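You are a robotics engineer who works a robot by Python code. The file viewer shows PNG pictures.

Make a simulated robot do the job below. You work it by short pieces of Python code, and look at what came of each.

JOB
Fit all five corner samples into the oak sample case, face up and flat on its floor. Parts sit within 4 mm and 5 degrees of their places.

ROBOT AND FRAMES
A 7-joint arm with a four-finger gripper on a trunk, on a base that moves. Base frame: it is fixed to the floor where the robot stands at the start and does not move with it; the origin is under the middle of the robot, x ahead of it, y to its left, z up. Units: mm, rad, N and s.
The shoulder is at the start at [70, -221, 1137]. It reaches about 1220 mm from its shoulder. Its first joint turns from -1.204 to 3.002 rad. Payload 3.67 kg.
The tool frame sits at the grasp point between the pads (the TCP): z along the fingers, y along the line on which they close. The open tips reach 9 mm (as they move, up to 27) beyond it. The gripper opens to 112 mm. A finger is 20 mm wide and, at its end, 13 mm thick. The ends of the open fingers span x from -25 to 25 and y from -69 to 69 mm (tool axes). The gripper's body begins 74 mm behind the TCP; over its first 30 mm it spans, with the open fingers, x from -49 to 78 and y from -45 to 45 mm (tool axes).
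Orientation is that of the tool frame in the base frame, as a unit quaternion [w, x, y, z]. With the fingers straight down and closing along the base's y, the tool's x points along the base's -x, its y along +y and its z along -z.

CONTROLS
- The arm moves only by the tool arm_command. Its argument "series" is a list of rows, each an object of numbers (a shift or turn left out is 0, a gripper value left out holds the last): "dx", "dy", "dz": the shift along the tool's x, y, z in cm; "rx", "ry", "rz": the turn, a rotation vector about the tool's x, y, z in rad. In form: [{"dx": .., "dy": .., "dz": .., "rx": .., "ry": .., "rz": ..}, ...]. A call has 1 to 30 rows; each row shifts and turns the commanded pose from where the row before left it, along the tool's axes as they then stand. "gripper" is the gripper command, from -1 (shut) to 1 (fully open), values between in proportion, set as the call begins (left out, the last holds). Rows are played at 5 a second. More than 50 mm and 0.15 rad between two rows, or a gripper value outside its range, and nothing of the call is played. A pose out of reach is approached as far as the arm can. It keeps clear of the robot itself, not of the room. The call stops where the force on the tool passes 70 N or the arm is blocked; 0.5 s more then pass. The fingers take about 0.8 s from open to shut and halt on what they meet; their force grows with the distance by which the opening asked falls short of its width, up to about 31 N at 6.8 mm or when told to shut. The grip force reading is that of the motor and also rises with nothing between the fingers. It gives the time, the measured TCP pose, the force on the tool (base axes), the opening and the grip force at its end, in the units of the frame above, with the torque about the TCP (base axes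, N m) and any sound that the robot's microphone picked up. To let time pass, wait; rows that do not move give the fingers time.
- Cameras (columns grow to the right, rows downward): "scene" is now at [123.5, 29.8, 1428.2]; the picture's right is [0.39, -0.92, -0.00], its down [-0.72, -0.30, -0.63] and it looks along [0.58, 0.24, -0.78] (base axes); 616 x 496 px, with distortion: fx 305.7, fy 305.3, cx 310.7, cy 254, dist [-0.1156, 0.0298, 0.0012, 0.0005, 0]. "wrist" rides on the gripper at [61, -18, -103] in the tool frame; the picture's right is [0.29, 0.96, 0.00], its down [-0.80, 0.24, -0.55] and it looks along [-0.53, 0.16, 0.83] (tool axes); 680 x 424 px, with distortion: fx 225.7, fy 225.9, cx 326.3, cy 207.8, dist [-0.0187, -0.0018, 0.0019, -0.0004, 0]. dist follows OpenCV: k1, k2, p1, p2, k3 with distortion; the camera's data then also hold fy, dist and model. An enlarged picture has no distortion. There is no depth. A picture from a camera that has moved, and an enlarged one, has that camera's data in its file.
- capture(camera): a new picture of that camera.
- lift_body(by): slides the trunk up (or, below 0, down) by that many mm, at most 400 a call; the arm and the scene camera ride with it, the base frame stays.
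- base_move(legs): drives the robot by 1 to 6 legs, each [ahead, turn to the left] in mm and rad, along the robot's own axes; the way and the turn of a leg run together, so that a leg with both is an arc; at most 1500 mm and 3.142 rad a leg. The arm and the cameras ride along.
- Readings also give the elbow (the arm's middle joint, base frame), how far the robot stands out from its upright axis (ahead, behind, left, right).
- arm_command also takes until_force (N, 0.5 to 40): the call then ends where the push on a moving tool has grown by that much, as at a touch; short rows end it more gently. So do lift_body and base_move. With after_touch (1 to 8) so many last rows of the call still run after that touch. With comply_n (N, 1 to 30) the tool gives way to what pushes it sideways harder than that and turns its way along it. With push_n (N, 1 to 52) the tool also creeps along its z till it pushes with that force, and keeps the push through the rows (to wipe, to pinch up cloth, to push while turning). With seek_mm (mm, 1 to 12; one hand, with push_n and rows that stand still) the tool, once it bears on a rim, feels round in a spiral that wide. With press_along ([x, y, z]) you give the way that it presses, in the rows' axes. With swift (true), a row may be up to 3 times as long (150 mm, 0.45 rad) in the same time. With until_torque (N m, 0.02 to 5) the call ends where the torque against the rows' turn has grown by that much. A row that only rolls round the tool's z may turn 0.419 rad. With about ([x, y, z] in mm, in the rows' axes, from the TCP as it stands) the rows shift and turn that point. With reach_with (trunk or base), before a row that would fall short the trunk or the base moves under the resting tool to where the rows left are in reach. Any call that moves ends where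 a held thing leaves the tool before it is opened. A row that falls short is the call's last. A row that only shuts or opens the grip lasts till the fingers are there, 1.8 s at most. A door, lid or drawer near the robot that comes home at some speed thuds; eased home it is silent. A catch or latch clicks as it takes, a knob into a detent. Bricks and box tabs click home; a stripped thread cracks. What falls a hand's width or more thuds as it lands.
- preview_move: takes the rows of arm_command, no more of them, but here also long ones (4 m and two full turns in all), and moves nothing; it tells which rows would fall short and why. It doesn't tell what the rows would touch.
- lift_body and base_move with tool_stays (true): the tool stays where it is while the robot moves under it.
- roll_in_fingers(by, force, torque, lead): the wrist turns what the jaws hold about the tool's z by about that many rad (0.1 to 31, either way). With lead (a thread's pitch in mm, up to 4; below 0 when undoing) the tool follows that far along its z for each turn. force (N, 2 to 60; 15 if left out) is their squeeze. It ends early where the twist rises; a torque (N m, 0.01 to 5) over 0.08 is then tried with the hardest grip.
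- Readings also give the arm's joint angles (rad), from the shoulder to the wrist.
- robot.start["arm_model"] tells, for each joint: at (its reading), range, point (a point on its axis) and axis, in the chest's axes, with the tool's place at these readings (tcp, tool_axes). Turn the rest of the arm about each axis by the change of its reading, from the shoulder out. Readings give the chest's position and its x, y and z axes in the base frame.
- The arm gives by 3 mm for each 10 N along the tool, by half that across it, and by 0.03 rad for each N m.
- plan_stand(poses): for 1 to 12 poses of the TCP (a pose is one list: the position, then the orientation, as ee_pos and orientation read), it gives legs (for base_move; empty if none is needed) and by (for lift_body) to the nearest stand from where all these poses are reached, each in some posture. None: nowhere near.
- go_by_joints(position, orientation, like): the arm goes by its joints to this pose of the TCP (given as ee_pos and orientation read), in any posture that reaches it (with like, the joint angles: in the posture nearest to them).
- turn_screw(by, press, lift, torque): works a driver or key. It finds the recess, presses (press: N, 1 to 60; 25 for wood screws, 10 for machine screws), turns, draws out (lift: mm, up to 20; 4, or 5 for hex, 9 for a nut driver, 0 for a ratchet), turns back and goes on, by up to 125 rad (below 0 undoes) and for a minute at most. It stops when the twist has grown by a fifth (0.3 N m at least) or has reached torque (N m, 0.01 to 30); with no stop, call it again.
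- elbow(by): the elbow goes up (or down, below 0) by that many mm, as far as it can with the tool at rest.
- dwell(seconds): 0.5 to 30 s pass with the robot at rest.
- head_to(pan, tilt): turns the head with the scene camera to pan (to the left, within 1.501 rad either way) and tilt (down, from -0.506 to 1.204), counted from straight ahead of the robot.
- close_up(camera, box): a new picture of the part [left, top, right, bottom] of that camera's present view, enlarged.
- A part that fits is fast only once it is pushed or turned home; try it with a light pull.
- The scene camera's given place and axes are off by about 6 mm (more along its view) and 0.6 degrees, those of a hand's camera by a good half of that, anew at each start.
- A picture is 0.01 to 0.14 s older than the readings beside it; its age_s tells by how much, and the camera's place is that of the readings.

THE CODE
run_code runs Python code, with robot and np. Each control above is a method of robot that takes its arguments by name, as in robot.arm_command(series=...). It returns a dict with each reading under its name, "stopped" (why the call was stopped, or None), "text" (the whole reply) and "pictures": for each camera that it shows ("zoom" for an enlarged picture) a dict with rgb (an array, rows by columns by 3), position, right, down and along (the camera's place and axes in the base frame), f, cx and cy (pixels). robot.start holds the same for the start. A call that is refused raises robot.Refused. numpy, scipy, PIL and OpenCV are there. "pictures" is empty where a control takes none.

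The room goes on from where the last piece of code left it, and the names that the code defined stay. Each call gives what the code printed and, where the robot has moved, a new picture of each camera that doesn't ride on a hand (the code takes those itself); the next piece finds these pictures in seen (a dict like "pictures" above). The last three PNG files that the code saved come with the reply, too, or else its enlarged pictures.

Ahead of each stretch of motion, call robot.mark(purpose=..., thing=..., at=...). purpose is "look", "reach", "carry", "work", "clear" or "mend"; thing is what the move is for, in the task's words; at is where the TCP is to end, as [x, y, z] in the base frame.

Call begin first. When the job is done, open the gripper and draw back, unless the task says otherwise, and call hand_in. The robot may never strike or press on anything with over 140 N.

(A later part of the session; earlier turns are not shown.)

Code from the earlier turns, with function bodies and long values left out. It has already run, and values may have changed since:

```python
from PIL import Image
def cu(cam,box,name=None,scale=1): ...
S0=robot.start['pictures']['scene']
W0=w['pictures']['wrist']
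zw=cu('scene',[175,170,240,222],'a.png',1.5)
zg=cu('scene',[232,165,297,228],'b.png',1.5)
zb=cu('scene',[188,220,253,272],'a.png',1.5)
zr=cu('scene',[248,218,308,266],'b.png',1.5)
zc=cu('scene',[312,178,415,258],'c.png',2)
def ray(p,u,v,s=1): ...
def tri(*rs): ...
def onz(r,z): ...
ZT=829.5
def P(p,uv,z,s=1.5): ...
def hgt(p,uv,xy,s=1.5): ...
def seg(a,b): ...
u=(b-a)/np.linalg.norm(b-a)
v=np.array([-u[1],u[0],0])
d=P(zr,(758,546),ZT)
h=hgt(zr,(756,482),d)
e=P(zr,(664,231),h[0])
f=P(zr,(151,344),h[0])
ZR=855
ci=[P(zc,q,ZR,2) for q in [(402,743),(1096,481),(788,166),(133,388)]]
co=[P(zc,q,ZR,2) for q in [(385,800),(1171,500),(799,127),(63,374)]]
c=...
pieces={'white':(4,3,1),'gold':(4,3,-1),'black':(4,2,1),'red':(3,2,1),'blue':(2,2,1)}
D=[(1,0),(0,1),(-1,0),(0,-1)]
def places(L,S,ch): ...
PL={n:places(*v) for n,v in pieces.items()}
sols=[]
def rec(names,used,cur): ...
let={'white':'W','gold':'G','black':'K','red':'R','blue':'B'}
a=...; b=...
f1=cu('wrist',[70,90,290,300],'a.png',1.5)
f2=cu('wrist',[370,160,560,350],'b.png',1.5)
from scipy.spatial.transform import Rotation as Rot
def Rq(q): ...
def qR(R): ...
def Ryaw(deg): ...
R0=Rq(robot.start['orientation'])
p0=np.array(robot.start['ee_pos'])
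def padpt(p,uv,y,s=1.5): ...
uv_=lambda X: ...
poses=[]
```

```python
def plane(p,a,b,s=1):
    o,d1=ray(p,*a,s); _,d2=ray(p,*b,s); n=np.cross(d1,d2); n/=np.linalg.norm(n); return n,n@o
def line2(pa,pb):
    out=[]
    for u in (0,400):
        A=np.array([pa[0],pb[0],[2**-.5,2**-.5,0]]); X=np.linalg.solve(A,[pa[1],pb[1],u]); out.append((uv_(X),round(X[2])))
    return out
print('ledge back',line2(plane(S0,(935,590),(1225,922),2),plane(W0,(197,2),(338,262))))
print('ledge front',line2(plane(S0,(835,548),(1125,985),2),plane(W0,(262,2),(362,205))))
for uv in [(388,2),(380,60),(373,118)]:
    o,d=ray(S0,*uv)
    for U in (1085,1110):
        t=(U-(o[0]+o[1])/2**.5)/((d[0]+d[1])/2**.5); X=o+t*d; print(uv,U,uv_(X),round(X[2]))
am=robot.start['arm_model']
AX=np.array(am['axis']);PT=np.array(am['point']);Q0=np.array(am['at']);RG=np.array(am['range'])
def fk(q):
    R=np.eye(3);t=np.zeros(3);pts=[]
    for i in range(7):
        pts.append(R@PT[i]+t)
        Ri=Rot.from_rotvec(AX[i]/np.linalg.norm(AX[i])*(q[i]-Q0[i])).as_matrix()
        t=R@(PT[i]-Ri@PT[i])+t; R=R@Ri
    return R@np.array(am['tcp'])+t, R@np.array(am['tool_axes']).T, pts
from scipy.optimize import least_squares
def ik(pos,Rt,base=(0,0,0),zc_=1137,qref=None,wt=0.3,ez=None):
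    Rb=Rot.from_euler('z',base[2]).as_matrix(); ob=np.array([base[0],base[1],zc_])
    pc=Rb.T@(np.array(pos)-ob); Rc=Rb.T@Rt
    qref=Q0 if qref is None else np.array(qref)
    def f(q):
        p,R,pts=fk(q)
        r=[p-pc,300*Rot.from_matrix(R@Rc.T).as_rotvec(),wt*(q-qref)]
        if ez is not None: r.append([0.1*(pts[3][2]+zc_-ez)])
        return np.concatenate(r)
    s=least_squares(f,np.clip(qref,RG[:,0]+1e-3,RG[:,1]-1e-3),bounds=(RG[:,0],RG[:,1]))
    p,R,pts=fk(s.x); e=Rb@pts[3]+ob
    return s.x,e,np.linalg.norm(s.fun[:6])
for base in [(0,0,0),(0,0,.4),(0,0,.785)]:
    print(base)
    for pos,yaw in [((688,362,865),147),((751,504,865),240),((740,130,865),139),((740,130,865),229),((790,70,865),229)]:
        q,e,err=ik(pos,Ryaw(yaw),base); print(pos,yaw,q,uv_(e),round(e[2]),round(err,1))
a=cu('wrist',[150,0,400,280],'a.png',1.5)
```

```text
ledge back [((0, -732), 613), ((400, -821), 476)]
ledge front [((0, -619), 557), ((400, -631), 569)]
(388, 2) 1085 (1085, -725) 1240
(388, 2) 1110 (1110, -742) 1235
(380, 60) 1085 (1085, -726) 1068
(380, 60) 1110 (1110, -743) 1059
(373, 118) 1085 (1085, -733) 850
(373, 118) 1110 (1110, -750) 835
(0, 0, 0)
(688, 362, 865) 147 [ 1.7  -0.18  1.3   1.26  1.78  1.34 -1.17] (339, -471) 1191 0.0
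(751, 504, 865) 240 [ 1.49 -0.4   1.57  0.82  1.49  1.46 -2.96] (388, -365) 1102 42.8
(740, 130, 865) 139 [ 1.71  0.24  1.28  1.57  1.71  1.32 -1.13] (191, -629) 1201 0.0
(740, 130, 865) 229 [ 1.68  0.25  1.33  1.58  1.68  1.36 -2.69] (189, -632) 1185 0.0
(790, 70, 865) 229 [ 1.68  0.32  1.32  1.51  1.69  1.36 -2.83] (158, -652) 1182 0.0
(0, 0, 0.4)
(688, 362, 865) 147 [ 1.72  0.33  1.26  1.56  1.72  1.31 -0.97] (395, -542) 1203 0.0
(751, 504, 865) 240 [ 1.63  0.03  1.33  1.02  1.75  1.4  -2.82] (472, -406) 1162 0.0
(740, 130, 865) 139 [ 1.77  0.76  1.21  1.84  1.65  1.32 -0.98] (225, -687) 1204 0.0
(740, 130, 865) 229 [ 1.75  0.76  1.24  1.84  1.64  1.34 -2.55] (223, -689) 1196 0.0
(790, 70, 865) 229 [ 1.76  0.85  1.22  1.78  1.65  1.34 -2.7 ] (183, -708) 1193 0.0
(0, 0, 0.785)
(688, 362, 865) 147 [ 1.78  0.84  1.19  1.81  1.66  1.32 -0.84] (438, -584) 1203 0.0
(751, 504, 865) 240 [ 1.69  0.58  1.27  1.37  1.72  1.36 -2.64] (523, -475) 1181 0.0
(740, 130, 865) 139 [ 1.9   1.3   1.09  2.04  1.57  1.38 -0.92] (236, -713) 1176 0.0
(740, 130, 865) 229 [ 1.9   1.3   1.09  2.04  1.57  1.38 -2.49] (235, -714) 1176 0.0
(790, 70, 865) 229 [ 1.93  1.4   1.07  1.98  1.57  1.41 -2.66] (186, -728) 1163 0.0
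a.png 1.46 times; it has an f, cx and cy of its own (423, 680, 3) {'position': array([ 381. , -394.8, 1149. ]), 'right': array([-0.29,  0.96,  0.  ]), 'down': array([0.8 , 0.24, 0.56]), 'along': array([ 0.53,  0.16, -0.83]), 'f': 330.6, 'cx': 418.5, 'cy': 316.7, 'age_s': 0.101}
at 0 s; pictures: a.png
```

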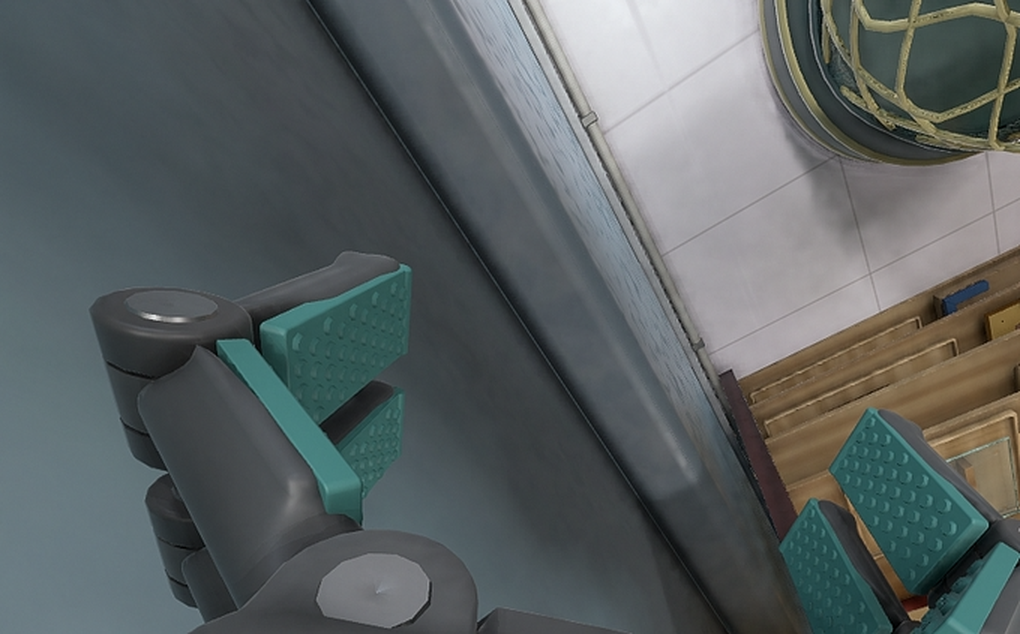

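```python
def swiv(pos,Rt,base,zc_,ang,qref):
    # posture with the elbow swivelled by ang (deg, up +) from level-right
    Rb=Rot.from_euler('z',base[2]).as_matrix(); ob=np.array([base[0],base[1],zc_])
    pc=Rb.T@(np.array(pos)-ob); Rc=Rb.T@Rt
    def f(q):
        p,R,pts=fk(q); s,e,w_=pts[1],pts[3],pts[5]; n=(w_-s)/np.linalg.norm(w_-s)
        h=np.cross(n,[0,0,1]);h/=np.linalg.norm(h);up=np.cross(h,n)
        a=np.arctan2((e-s)@up,(e-s)@h)
        return np.concatenate([p-pc,300*Rot.from_matrix(R@Rc.T).as_rotvec(),[30*(a-np.radians(ang))],0.01*(q-qref)])
    s=least_squares(f,np.clip(qref,RG[:,0]+1e-3,RG[:,1]-1e-3),bounds=(RG[:,0],RG[:,1]))
    p,R,pts=fk(s.x); e=Rb@pts[3]+ob
    return s.x,e,np.linalg.norm(s.fun[:6])
for base,zc_,ang in [((0,0,.45),1137,55),((0,0,.55),1350,-50)]:
    print(base,zc_,ang)
    for pos,yaw in [((688,362,865),147),((560,320,865),129),((751,504,865),240),((751,504,865),60),((628,560,865),94),((628,560,865),-86),((500,425,865),144),((740,130,865),139),((700,200,865),229),((700,200,865),49),((790,70,865),49),((790,130,865),-41)]:
        qq=np.array([1.7,.6,1.2,1.7,1.7,1.3,-1.0-np.radians(yaw-139)])
        q,e,err=swiv(pos,Ryaw(yaw),base,zc_,ang,qq); print(pos,yaw,q,uv_(e),round(e[2]),round(err,1))
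print(robot.preview_move(series=[{'dx':-25,'dy':50,'dz':5}]))
```

```text
(0, 0, 0.45) 1137 55
(688, 362, 865) 147 [ 2.12  0.12  0.66  1.6   2.29  0.86 -1.18] (413, -421) 1381 0.0
(560, 320, 865) 129 [ 2.21  0.13  0.69  1.92  2.14  0.75 -0.57] (386, -416) 1426 0.0
(751, 504, 865) 240 [ 1.93 -0.09  0.69  1.07  2.43  1.07 -2.99] (481, -329) 1294 0.0
(751, 504, 865) 60 [ 1.93 -0.09  0.69  1.07  2.43  1.07  0.16] (481, -329) 1293 0.0
(628, 560, 865) 94 [ 1.98 -0.19  0.75  1.2   2.4   1.02 -0.24] (481, -273) 1316 0.0
(628, 560, 865) -86 [ 1.98 -0.19  0.75  1.2   2.4   1.02  2.9 ] (481, -273) 1316 0.0
(500, 425, 865) 144 [ 2.17 -0.04  0.79  1.78  2.21  0.79 -0.76] (428, -331) 1408 0.0
(740, 130, 865) 139 [ 2.27  0.44  0.44  1.87  2.17  0.76 -1.19] (290, -555) 1419 0.0
(700, 200, 865) 229 [ 2.24  0.34  0.52  1.86  2.17  0.76 -2.64] (328, -516) 1418 0.0
(700, 200, 865) 49 [2.24 0.34 0.52 1.86 2.17 0.77 0.5 ] (328, -516) 1418 0.0
(790, 70, 865) 49 [2.28 0.52 0.37 1.81 2.2  0.78 0.23] (261, -585) 1411 0.0
(790, 130, 865) -41 [2.23 0.44 0.44 1.74 2.23 0.81 1.84] (299, -559) 1403 0.0
(0, 0, 0.55) 1350 -50
(688, 362, 865) 147 [ 0.69  0.3   2.38  1.53  0.68  1.85 -1.28] (320, -436) 980 0.0
(560, 320, 865) 129 [ 0.56  0.35  2.32  1.84  0.68  1.93 -0.76] (258, -449) 943 0.0
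(751, 504, 865) 240 [ 0.94  0.07  2.3   1.01  0.68  1.68 -3.  ] (436, -341) 1061 0.2
(751, 504, 865) 60 [0.93 0.06 2.32 1.01 0.67 1.69 0.13] (436, -338) 1059 0.0
(628, 560, 865) 94 [ 0.89 -0.01  2.22  1.13  0.67  1.73 -0.27] (430, -295) 1039 0.0
(628, 560, 865) -86 [ 0.89 -0.01  2.22  1.13  0.67  1.73  2.88] (429, -295) 1039 0.0
(500, 425, 865) 144 [ 0.67  0.2   2.17  1.71  0.68  1.9  -0.9 ] (325, -380) 957 0.0
(740, 130, 865) 139 [ 0.49  0.66  2.57  1.79  0.82  1.82 -1.27] (167, -577) 991 0.4
(700, 200, 865) 229 [ 0.49  0.5   2.57  1.79  0.71  1.9  -2.8 ] (203, -517) 956 0.1
(700, 200, 865) 49 [0.49 0.5  2.57 1.79 0.71 1.9  0.34] (203, -516) 956 0.1
(790, 70, 865) 49 [0.51 0.77 2.57 1.73 0.9  1.75 0.22] (144, -619) 1026 0.6
(790, 130, 865) -41 [0.55 0.65 2.57 1.67 0.82 1.8  1.8 ] (190, -578) 1002 0.4
{'stopped': None, 'text': 'every row is in reach', 'every row is in reach': '', 'pictures': {}}
at 0 s; pictures: scene
```

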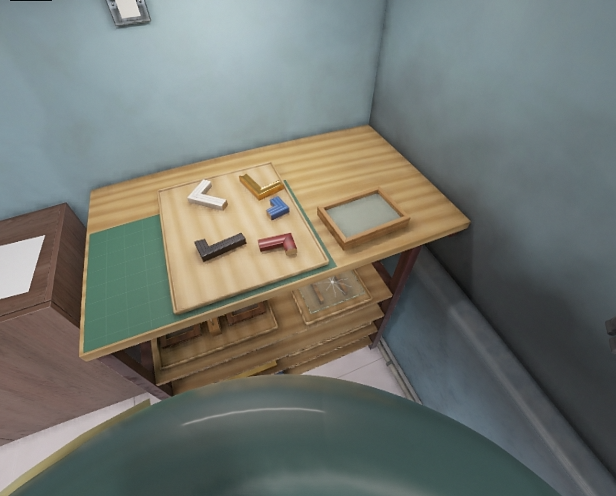

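```python
robot.mark(purpose='look',thing='free space for the elbow above the bench',at=[442.3,-377.3,1044.5])
r=robot.head_to(pan=-0.15,tilt=0.15)
print(r['text'])
```

```text
time: 1.5
ee_pos: [442.1, -377.1, 1044.1]
orientation: [0.0, 0.0, 1.0, 0.001]
ft_force: [0.0, 0.6, 0.7]
torque: [0.01, 0.0, 0.03]
opening: 111.7
finger_force: 0.0
joint angles: [2.199, 1.491, 1.265, 2.419, 1.847, 1.745, -2.197]
elbow: [138.2, -736.4, 1174.1]
trunk travel left (down, up): [-585.0, 255.0]
robot x, y, heading: [-0.4, -1.1, -0.0]
stands out: [502.0, 280.0, 300.0, 821.0]
chest position: [0.6, -1.7, 1137.0]
chest axes: [[1.0, 0.0, -0.0001], [0.0, 1.0, 0.0007], [0.0001, -0.0007, 1.0]]
head pan, tilt: [-0.15, 0.152]
at 2 s; pictures: scene
```

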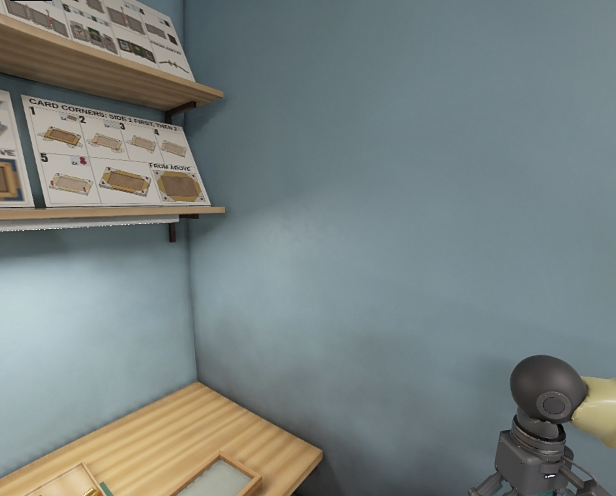

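```python
S1=seen['scene']
a=cu('scene',[0,85,220,215],'a.png',1.5)
b=cu('scene',[0,0,200,90],'b.png',1.5)
c=cu('scene',[465,345,616,496],'c.png',1.5)
o,d=ray(S1,225,209)
t=(-715-(o[1]-o[0])/2**.5)/((d[1]-d[0])/2**.5); X=o+t*d; print('shelf corner',uv_(X),X[2])
```

```text
a.png 2.38 times; it has an f, cx and cy of its own (500, 616, 3) {'position': array([ 147.6,  -15.6, 1497.5]), 'right': array([-0.15, -0.99, -0.  ]), 'down': array([-0.15,  0.02, -0.99]), 'along': array([ 0.98, -0.15, -0.15]), 'f': 727.7, 'cx': 834.5, 'cy': 525.2, 'age_s': 0.107}
b.png 2.62 times; it has an f, cx and cy of its own (500, 616, 3) {'position': array([ 147.6,  -15.6, 1497.5]), 'right': array([-0.15, -0.99, -0.  ]), 'down': array([-0.15,  0.02, -0.99]), 'along': array([ 0.98, -0.15, -0.15]), 'f': 801.4, 'cx': 921.3, 'cy': 755.1, 'age_s': 0.107}
c.png 2.84 times; it has an f, cx and cy of its own (500, 616, 3) {'position': array([ 147.6,  -15.6, 1497.5]), 'right': array([-0.15, -0.99, -0.  ]), 'down': array([-0.15,  0.02, -0.99]), 'along': array([ 0.98, -0.15, -0.15]), 'f': 867.2, 'cx': -389.8, 'cy': -268.3, 'age_s': 0.107}
shelf corner (864, -715) 1494.814023346756
at 2 s; pictures: a.png, b.png, c.png
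```

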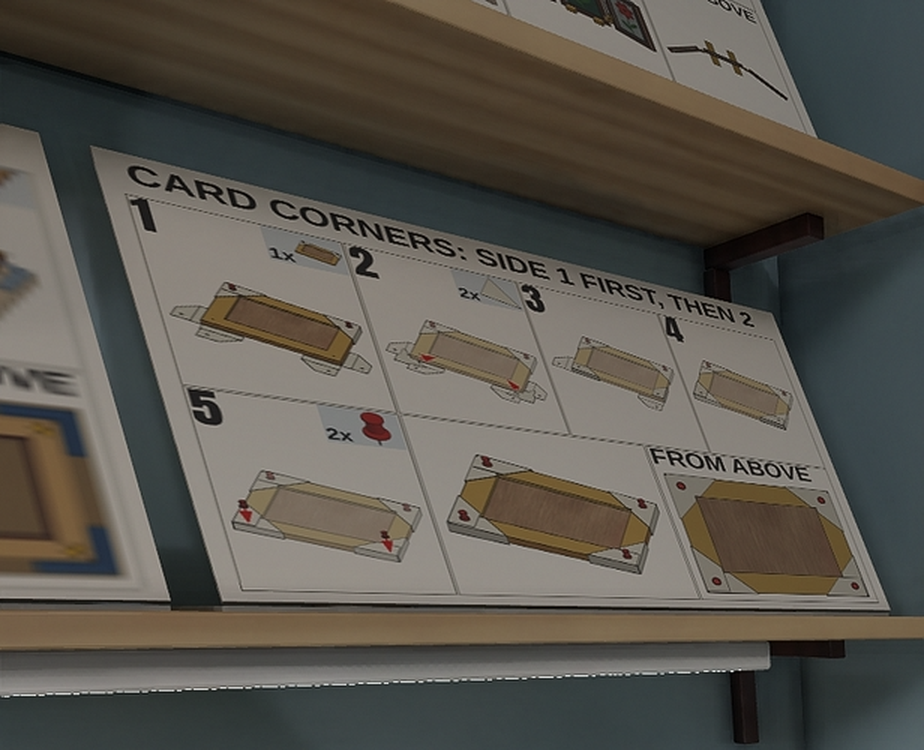

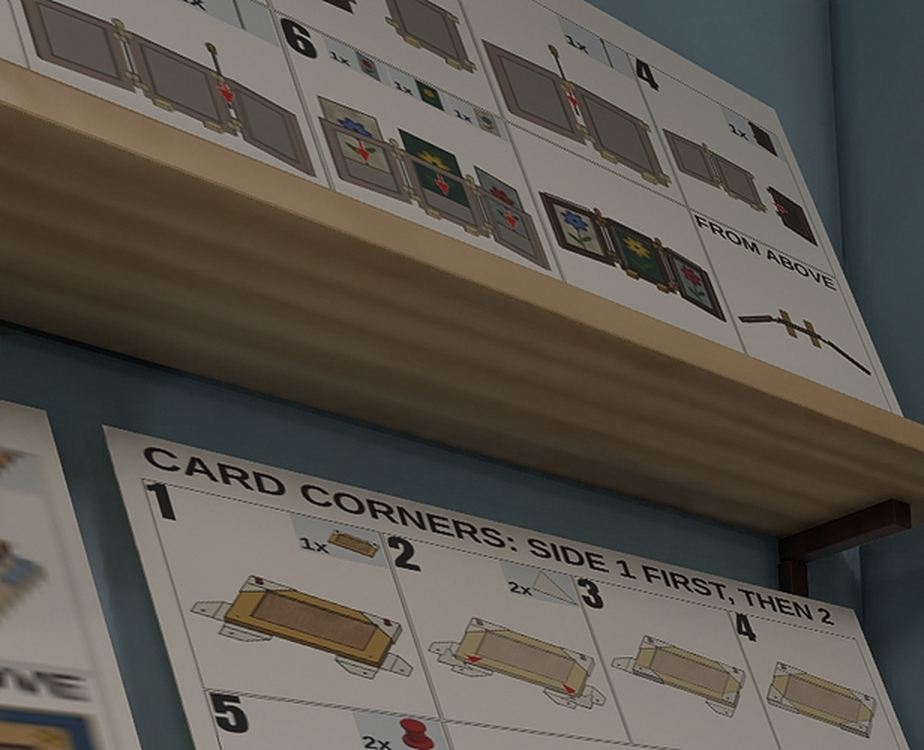

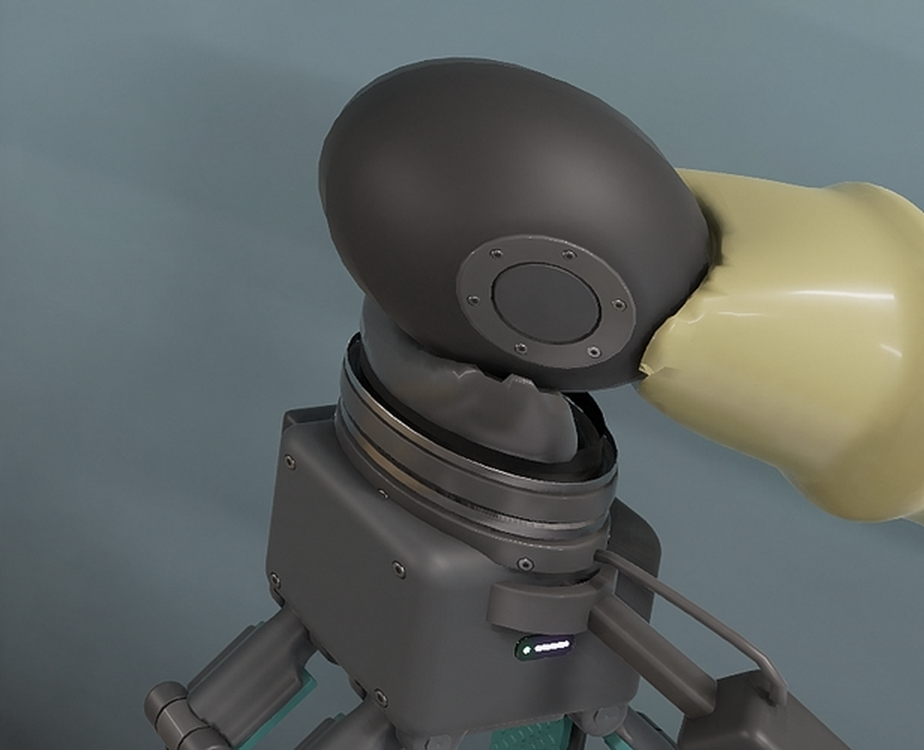

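```python
TH=0.45
Rz=lambda a:Rot.from_euler('z',a).as_matrix()
hov=np.array([680,355,1000.]); pre=Rz(-TH)@hov; preR=Ryaw(147.3-np.degrees(TH))
q1,e,err=swiv(pre,preR,(0,0,0),1137,62,np.array([2.1,.1,.6,1.6,2.3,.9,-1.2]))
print(pre,q1,e,err)
for t in np.linspace(0,1,9):
    p,R,pts=fk(Q0+(q1-Q0)*t); o=np.array([0,0,1137])
    print(round(t,2),p+o,uv_(p),'elbow',uv_(pts[3]),round(pts[3][2]+1137),'wrist',uv_(pts[5]),R[:,2])
for th in (0,.15,.3,.45): print(uv_(Rz(th)@e))
```

```text
[ 766.72   23.88 1000.  ] [ 2.34  0.1   0.61  1.62  2.53  0.95 -1.33] [ 464.08 -249.51 1477.2 ] 1.5806710865601897e-07
0.0 [ 442.5 -375.3 1045.2] (48, -578) elbow (-423, -618) 1174 wrist (48, -578) [ 0. -0. -1.]
0.12 [ 487.95 -328.07 1048.61] (113, -577) elbow (-358, -654) 1225 wrist (117, -595) [-0.07  0.04 -1.  ]
0.25 [ 529.77 -278.   1048.43] (178, -571) elbow (-287, -674) 1276 wrist (189, -603) [-0.13  0.07 -0.99]
0.38 [ 569.22 -226.66 1044.39] (242, -563) elbow (-212, -680) 1325 wrist (259, -603) [-0.18  0.08 -0.98]
0.5 [ 607.57 -175.33 1036.79] (306, -554) elbow (-135, -672) 1369 wrist (326, -598) [-0.21  0.08 -0.98]
0.62 [ 645.95 -124.86 1026.61] (368, -545) elbow (-59, -648) 1408 wrist (390, -587) [-0.2   0.07 -0.98]
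0.75 [ 685.21  -75.47 1015.56] (431, -538) elbow (16, -612) 1440 wrist (449, -571) [-0.17  0.05 -0.99]
0.88 [ 725.65  -26.47 1005.87] (494, -532) elbow (87, -563) 1463 wrist (506, -551) [-0.1   0.03 -0.99]
1.0 [ 766.72   23.88 1000.  ] (559, -525) elbow (152, -505) 1477 wrist (559, -525) [-0.  0. -1.]
(152, -505)
(225, -476)
(294, -437)
(356, -388)
at 2 s; pictures: none, as the robot has not moved
```

```python
qq=Q0.copy(); SW={}
for ang in range(0,71,10):
    qq,e,err=swiv(p0,R0,(0,0,0),1137,ang,qq); SW[ang]=qq.copy(); print(ang,qq,uv_(e),round(e[2]),round(err,2))
def chk(qa,qb,th=0):
    for t in np.linspace(0,1,7):
        p,R,pts=fk(qa+(qb-qa)*t); o=np.array([0,0,1137]); B=Rz(th)
        print('  ',round(t,2),B@p+o,uv_(B@p),'elbow',uv_(B@pts[3]),round(pts[3][2]+1137),'wrist',uv_(B@pts[5]),B@R[:,2])
for a in (30,40,50):
    print(a); chk(SW[a],q1)
```

```text
0 [ 2.9   1.43  0.52  2.42  1.87  1.65 -2.23] (-433, -605) 1216 0.0
10 [ 2.97  1.41  0.44  2.42  1.88  1.62 -2.24] (-433, -602) 1230 1.07
20 [ 2.97  1.4   0.44  2.42  1.88  1.62 -2.24] (-431, -602) 1234 2.31
30 [ 2.97  1.39  0.43  2.41  1.88  1.61 -2.24] (-430, -602) 1238 3.58
40 [ 2.97  1.38  0.43  2.41  1.88  1.6  -2.24] (-429, -602) 1243 4.86
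50 [ 2.97  1.37  0.42  2.41  1.89  1.59 -2.24] (-427, -601) 1248 6.18
60 [ 2.97  1.36  0.42  2.41  1.89  1.59 -2.24] (-426, -601) 1252 7.51
70 [ 2.97  1.35  0.41  2.41  1.89  1.58 -2.24] (-424, -601) 1257 8.88
30
   0.0 [ 444.26 -375.21 1044.18] (49, -579) elbow (-430, -602) 1238 wrist (50, -580) [-0. -0. -1.]
   0.17 [ 494.62 -369.33 1066.79] (89, -611) elbow (-377, -604) 1336 wrist (102, -616) [-0.06 -0.02 -1.  ]
   0.33 [ 554.7  -341.55 1083.75] (151, -634) elbow (-297, -603) 1415 wrist (170, -640) [-0.08 -0.04 -1.  ]
   0.5 [ 620.24 -288.93 1089.31] (234, -643) elbow (-195, -596) 1472 wrist (255, -646) [-0.08 -0.06 -1.  ]
   0.67 [ 684.09 -209.85 1078.62] (335, -632) elbow (-80, -578) 1501 wrist (354, -632) [-0.06 -0.06 -1.  ]
   0.83 [ 736.62 -104.64 1048.81] (447, -595) elbow (38, -549) 1502 wrist (458, -593) [-0.03 -0.04 -1.  ]
   1.0 [ 766.72   23.88 1000.  ] (559, -525) elbow (152, -505) 1477 wrist (559, -525) [-0.  0. -1.]
40
   0.0 [ 444.96 -374.46 1044.04] (50, -579) elbow (-429, -602) 1243 wrist (52, -580) [-0.01 -0.   -1.  ]
   0.17 [ 495.43 -368.52 1066.52] (90, -611) elbow (-375, -604) 1339 wrist (103, -616) [-0.06 -0.03 -1.  ]
   0.33 [ 555.5  -340.74 1083.35] (152, -634) elbow (-295, -603) 1418 wrist (172, -639) [-0.08 -0.04 -1.  ]
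   0.5 [ 620.9  -288.17 1088.83] (235, -643) elbow (-193, -595) 1473 wrist (257, -646) [-0.08 -0.06 -1.  ]
   0.67 [ 684.52 -209.23 1078.16] (336, -632) elbow (-79, -578) 1501 wrist (354, -631) [-0.06 -0.06 -1.  ]
   0.83 [ 736.79 -104.27 1048.5 ] (447, -595) elbow (39, -548) 1502 wrist (458, -592) [-0.03 -0.04 -1.  ]
   1.0 [ 766.72   23.88 1000.  ] (559, -525) elbow (152, -505) 1477 wrist (559, -525) [-0.  0. -1.]
50
   0.0 [ 445.68 -373.7  1043.88] (51, -579) elbow (-427, -601) 1248 wrist (53, -580) [-0.01 -0.01 -1.  ]
   0.17 [ 496.26 -367.7  1066.24] (91, -611) elbow (-373, -604) 1343 wrist (105, -616) [-0.06 -0.03 -1.  ]
   0.33 [ 556.31 -339.9  1082.94] (153, -634) elbow (-293, -602) 1420 wrist (173, -639) [-0.08 -0.05 -1.  ]
   0.5 [ 621.57 -287.39 1088.33] (236, -643) elbow (-191, -594) 1474 wrist (258, -645) [-0.08 -0.06 -1.  ]
   0.67 [ 684.95 -208.59 1077.68] (337, -632) elbow (-78, -577) 1502 wrist (355, -631) [-0.06 -0.06 -1.  ]
   0.83 [ 736.97 -103.89 1048.17] (448, -595) elbow (40, -548) 1502 wrist (459, -592) [-0.03 -0.04 -1.  ]
   1.0 [ 766.72   23.88 1000.  ] (559, -525) elbow (152, -505) 1477 wrist (559, -525) [-0.  0. -1.]
at 2 s; pictures: none, as the robot has not moved
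```

```python
robot.mark(purpose='look',thing='free floor to the left for the base',at=[442.3,-377.3,1044.5])
r=robot.head_to(pan=1.5,tilt=0.85)
print(r['head pan, tilt'])
```

```text
[1.499, 0.852]
at 4 s; pictures: scene
```

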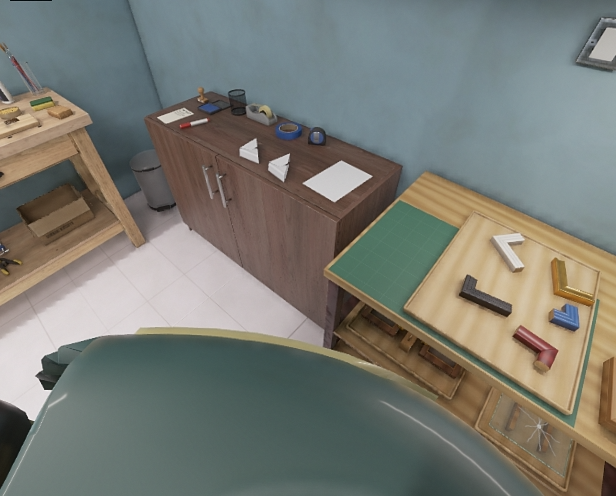

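```python
S2=seen['scene']
zS2=cu('scene',[445,215,616,385])
robot.mark(purpose='look',thing='free space behind the elbow',at=[442.3,-377.3,1044.5])
r=robot.head_to(pan=-1.5,tilt=0.6)
print(r['head pan, tilt'])
```

```text
None 2.64 times; it has an f, cx and cy of its own (500, 616, 3) {'position': array([  56.1,   80.8, 1431.7]), 'right': array([ 1.  , -0.07, -0.  ]), 'down': array([-0.05, -0.75, -0.66]), 'along': array([ 0.05,  0.66, -0.75]), 'f': 807.6, 'cx': -320.7, 'cy': 115.5, 'age_s': 0.132}
[-1.499, 0.6]
at 7 s; pictures: scene, 038_zoom.png
```

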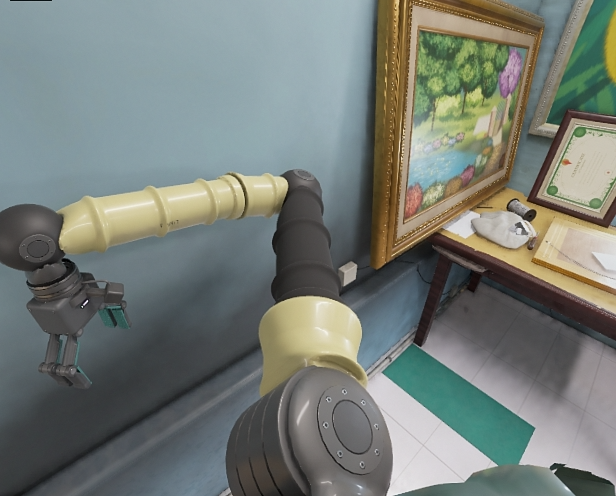

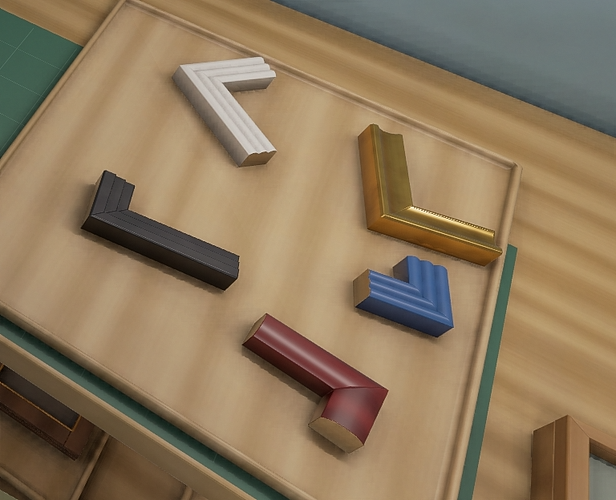

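```python
S3=seen['scene']
print('table behind',uv_(onz(ray(S3,433,236),800)),uv_(onz(ray(S3,418,345),0)))
robot.mark(purpose='reach',thing='blue corner sample (stand at the bench)',at=[363,232,1044])
r=robot.base_move(legs=[[-215,-0.2],[35,1.25]])
print(r['text'])
robot.mark(purpose='look',thing='corner samples and sample case',at=list(r['ee_pos']))
r=robot.head_to(pan=-0.68,tilt=0.72)
print(r['head pan, tilt'])
```

```text
table behind (-1127, -591) (-1268, -565)
time: 11.5
ee_pos: [367.5, 217.8, 1045.0]
orientation: [0.0, -0.49, 0.872, 0.001]
ft_force: [0.3, -0.2, 0.2]
torque: [-0.01, 0.02, 0.04]
opening: 111.7
finger_force: 0.0
joint angles: [2.201, 1.491, 1.265, 2.419, 1.848, 1.745, -2.197]
elbow: [515.7, -232.6, 1173.1]
trunk travel left (down, up): [-585.0, 255.0]
robot x, y, heading: [-180.8, 32.7, 1.025]
stands out: [502.0, 280.0, 300.0, 821.0]
chest position: [-182.9, 35.4, 1137.7]
chest axes: [[0.5199, 0.8542, -0.0001], [-0.8542, 0.5199, 0.0006], [0.0006, -0.0002, 1.0]]
head pan, tilt: [-1.499, 0.6]
[-0.682, 0.719]
at 13 s; pictures: scene
```

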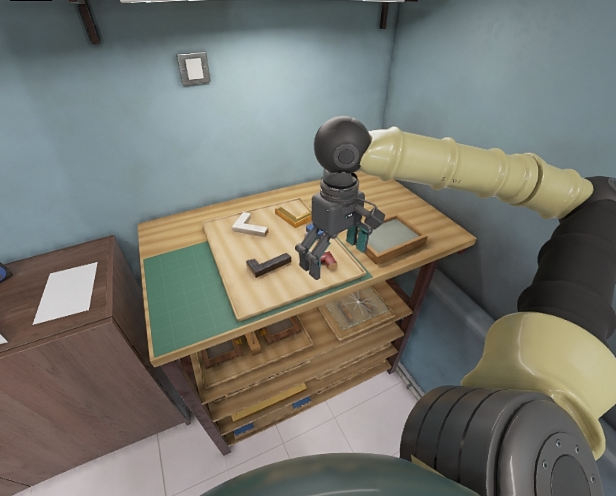

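```python
from PIL import ImageDraw
ST=r
def proj(p,X,s=1):
    X=np.atleast_2d(X)-p['position']; z=X@p['along']; x=X@p['right']/z; y=X@p['down']/z
    if 'dist' in p:
        k1,k2,p1,p2,k3=p['dist']; r2=x*x+y*y; g=1+k1*r2+k2*r2*r2
        x,y=x*g+2*p1*x*y+p2*(r2+2*x*x), y*g+p1*(r2+2*y*y)+2*p2*x*y
    uv=np.c_[x*p['f']+p['cx'],y*p.get('fy',p['f'])+p['cy']]
    return (uv+0.5)*s-0.5
DIM={'white':(118,88,1,18.3),'gold':(118,88,-1,19.2),'black':(118,58,1,20),'red':(88,58,1,16.5),'blue':(58,58,1,18.3)}
POSE={'white':[609.7,628.3,ZT,-86.2],'gold':[695.3,433.1,ZT,60.6],'black':[440.2,452.8,ZT,-36.1],'red':[601.6,285.4,ZT,129.5],'blue':[684.5,330.2,ZT,57.3]}
def local(n):
    L,S,ch,h=DIM[n]; return np.array([(0,0),(L,0),(L,28*ch),(28,28*ch),(28,S*ch),(0,S*ch)],float)
def outline(n,pose=None,h=0):
    x,y,z,a=POSE[n] if pose is None else pose
    return np.c_[local(n),np.full(6,h)]@Rz(np.radians(a)).T+[x,y,z]
def box_of(p,X,m=8):
    uv=proj(p,X); H,W=p['rgb'].shape[:2]
    return [int(max(0,uv[:,0].min()-m)),int(max(0,uv[:,1].min()-m)),int(min(W,uv[:,0].max()+m)),int(min(H,uv[:,1].max()+m))]
def show(p,name,polys=(),s=1.5):
    im=Image.fromarray(p['rgb']); im=im.resize((int(im.width*s),int(im.height*s)),Image.LANCZOS); d=ImageDraw.Draw(im)
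    for X,c in polys:
        uv=proj(p,X,s); d.line([tuple(a) for a in np.r_[uv,uv[:1]]],fill=c,width=1)
    im.save(name)
def zoom(cam,box): return robot.close_up(camera=cam,box=box)['pictures']['zoom']
def cap(cam): return robot.capture(camera=cam)['pictures'][cam]
S4=cap('scene');W1=cap('wrist')
polys=[(outline(n),'lime') for n in POSE]+[(np.array(ci),'red')]
show(W1,'a.png',polys)
zs=zoom('scene',[225,190,435,290]); show(zs,'b.png',polys,2)
```

```text
at 13 s; pictures: a.png, b.png
```

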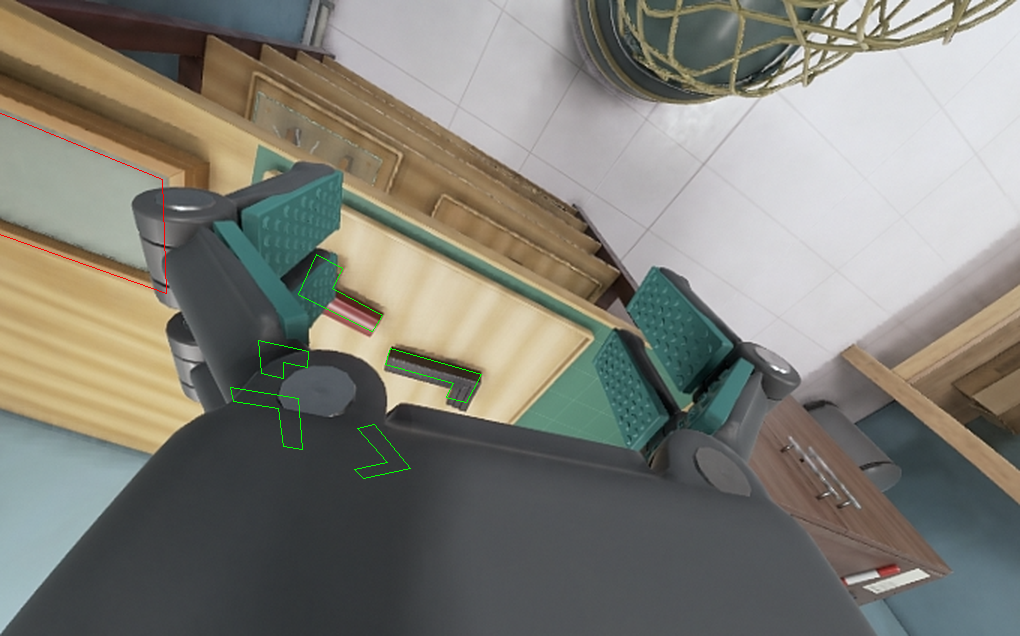

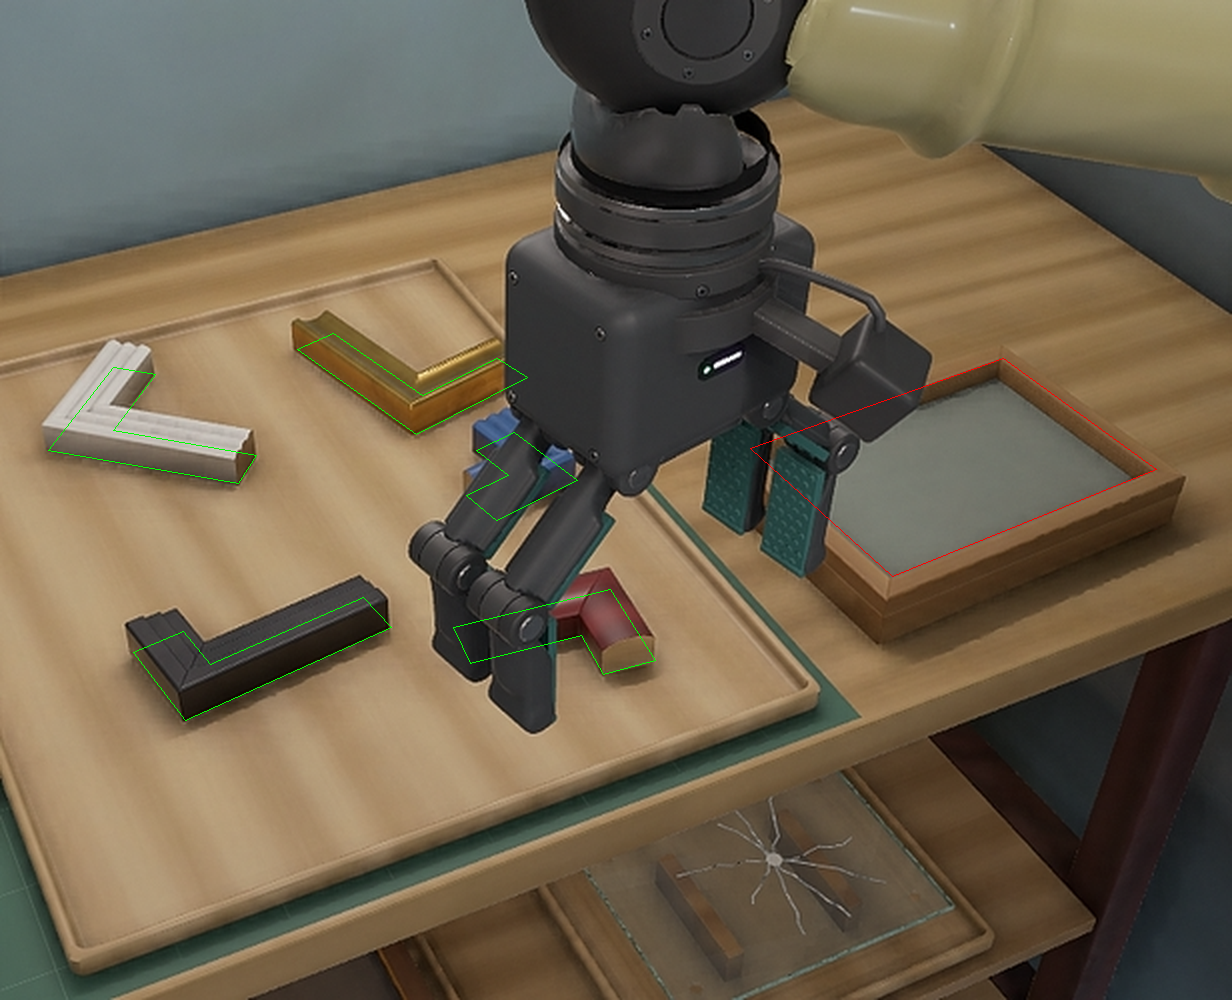

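```python
from scipy.interpolate import CubicSpline
def cur(): return np.array(ST['ee_pos']),Rq(ST['orientation'])
def yaw_of(R): return np.degrees(np.arctan2(R[1,0],R[0,0]))
def gval(mm): return float(np.clip(mm/111.7*2-1,-1,1))
def to_rows(p,R,ps,Rs):
    rows=[]
    for p2,R2 in zip(ps,Rs):
        d=R.T@(p2-p)/10; w_=Rot.from_matrix(R.T@R2).as_rotvec()
        rows.append(dict(dx=float(d[0]),dy=float(d[1]),dz=float(d[2]),rx=float(w_[0]),ry=float(w_[1]),rz=float(w_[2]))); p,R=p2,R2
    return rows
def path(p,R,target,Rt,vias=(),step=42,astep=0.135,rot=(0,1),nmin=2):
    C=np.array([p]+[np.array(v,float) for v in vias]+[np.array(target,float)])
    t=np.linspace(0,1,400); B=np.repeat(C[None],400,0)
    while B.shape[1]>1: B=B[:,:-1]*(1-t)[:,None,None]+B[:,1:]*t[:,None,None]   # Bezier
    B=B[:,0]; s=np.r_[0,np.cumsum(np.linalg.norm(np.diff(B,axis=0),axis=1))]+1e-9*np.arange(400)
    w_=Rot.from_matrix(R.T@Rt).as_rotvec()
    for n in range(nmin,31):
        k=np.arange(1,n+1)/n; v=np.minimum(1,np.minimum(np.arange(n)+.6,n-np.arange(n)-.5)/2.0); e=np.cumsum(v)/v.sum()
        ps=np.c_[[np.interp(e*s[-1],s,B[:,i]) for i in range(3)]].T
        f=np.clip((e-rot[0])/(rot[1]-rot[0]),0,1)
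        if np.linalg.norm(np.diff(np.r_[[p],ps],axis=0),axis=1).max()<=step and np.diff(np.r_[0,f]).max()*np.linalg.norm(w_)<=astep: break
    return ps,[R@Rot.from_rotvec(w_*x).as_matrix() for x in f]
def report(r):
    R=Rq(r['orientation'])
    print('t',r['time'],'pos',r['ee_pos'],'yaw %.2f'%yaw_of(R),'ztool',np.round(R[:,2]*1000,1),'F',r['ft_force'],'T',r['torque'],'open',r['opening'],r['finger_force'],'elbow',uv_(r['elbow']),r['elbow'][2],'q',r['joint angles'],'stopped',r['stopped'])
    for k in r:
        if 'sound' in k or 'heard' in k or 'mean' in k: print(k,r[k])
CMD=None
def move(target,yaw,vias=(),grip=None,step=42,rot=(0,1),nmin=2,from_cmd=False,hold=0,**kw):
    global ST,CMD
    p,R=CMD if from_cmd else cur()
    Rt=Ryaw(yaw) if np.isscalar(yaw) else yaw
    ps,Rs=path(p,R,target,Rt,vias,step,rot=rot,nmin=nmin)
    rows=to_rows(p,R,ps,Rs)+[{'dx':0.0}]*hold
    if grip is not None: kw['gripper']=grip
    ST=robot.arm_command(series=rows,**kw); CMD=(np.array(target,float),Rt)
    print(len(rows),'rows; aim',np.round(target,1),round(yaw_of(Rt),2)); report(ST); return ST
def dirv(deg): return np.array([np.cos(np.radians(deg)),np.sin(np.radians(deg)),0])
def at_local(n,lx,ly,pose=None):
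    x,y,z,a=POSE[n] if pose is None else pose
    return np.array([x,y,z])+lx*dirv(a)+ly*dirv(a+90)
g=at_local('blue',29,14); g[2]=912
robot.mark(purpose='reach',thing='blue corner sample',at=[g[0],g[1],864])
move(g,147.3,vias=[[g[0]-20,g[1]-10,1030]],grip=gval(80),rot=(0,0.9))
print(ST['text'])
W2=cap('wrist'); T2=cur()
polys=[(outline(n),'lime') for n in POSE]+[(np.array(ci),'red')]
show(W2,'a.png',polys)
z2b=zoom('wrist',box_of(W2,np.r_[outline('blue'),outline('blue',h=22)],25)); show(z2b,'b.png',[])
```

```text
16 rows; aim [688.4 362.2 912. ] 147.3
t 17.4 pos [688.4, 364.3, 913.6] yaw 147.37 ztool [   -2.5    -1.4 -1000. ] F [-0.3, 0.0, 0.4] T [-0.01, -0.02, 0.02] open 79.8 0.1 elbow (323, -457) 1199.8 q [1.963, 1.213, 1.061, 1.595, 1.705, 1.429, -1.21] stopped None
time: 17.4
ee_pos: [688.4, 364.3, 913.6]
orientation: [-0.001, 0.281, 0.96, -0.001]
ft_force: [-0.3, 0.0, 0.4]
torque: [-0.01, -0.02, 0.02]
opening: 79.8
finger_force: 0.1
joint angles: [1.963, 1.213, 1.061, 1.595, 1.705, 1.429, -1.21]
elbow: [551.3, -94.6, 1199.8]
joints allow a turn about the tool's z of: [4.189, -1.745]
trunk travel left (down, up): [-585.0, 255.0]
robot x, y, heading: [-180.8, 32.7, 1.024]
stands out: [796.0, 280.0, 300.0, 781.0]
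chest position: [-182.7, 35.5, 1135.5]
chest axes: [[0.5207, 0.8538, -0.0002], [-0.8538, 0.5207, 0.001], [0.001, -0.0003, 1.0]]
head pan, tilt: [-0.682, 0.719]
at 17 s; pictures: scene, a.png, b.png
```

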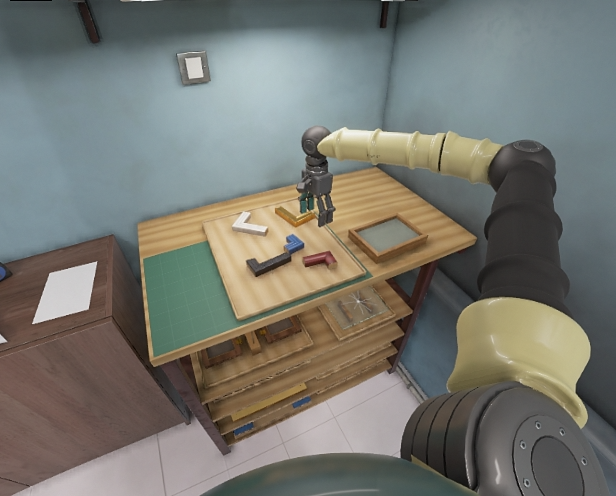

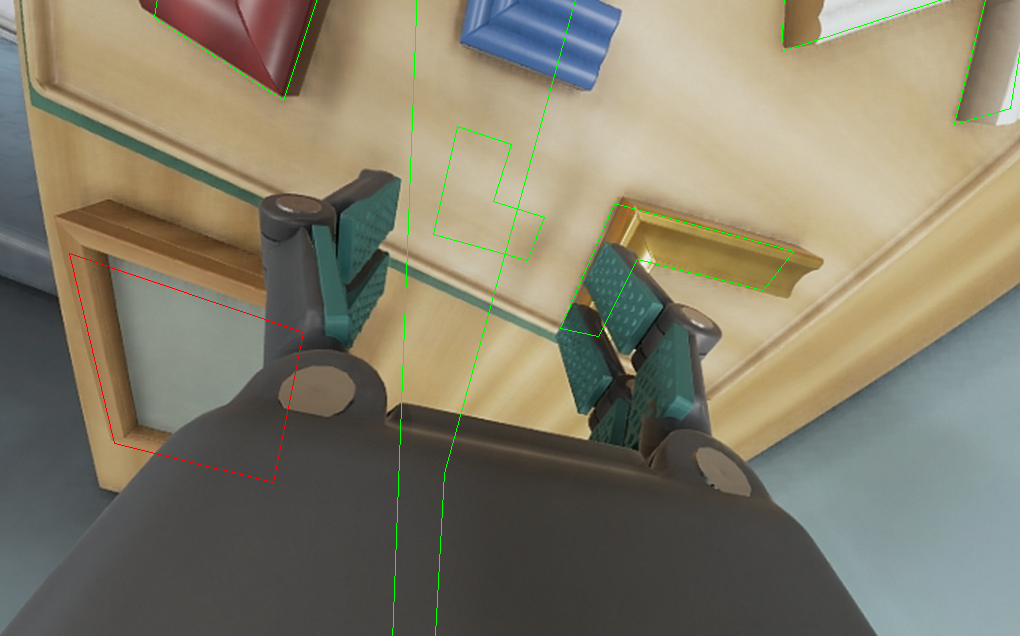

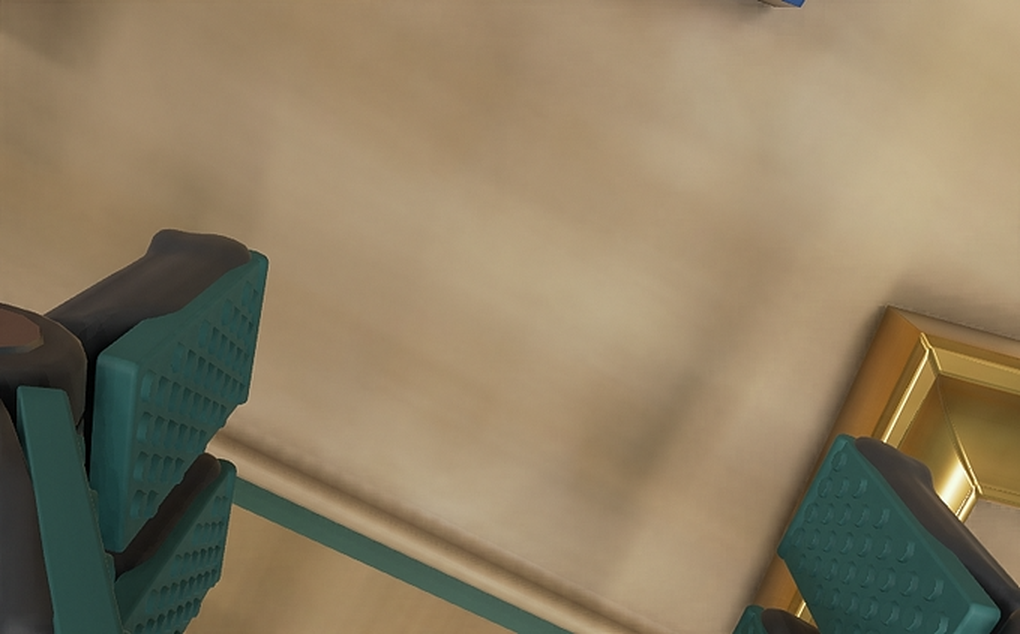

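```python
S5=cap('scene')
zs=zoom('scene',[225,190,435,290]); show(zs,'a.png',polys,2)
zb2=zoom('scene',[270,222,342,278]); show(zb2,'b.png',polys,2)
zc2=zoom('scene',[342,205,434,270]); show(zc2,'c.png',polys,2)
```

```text
at 17 s; pictures: a.png, b.png, c.png
```

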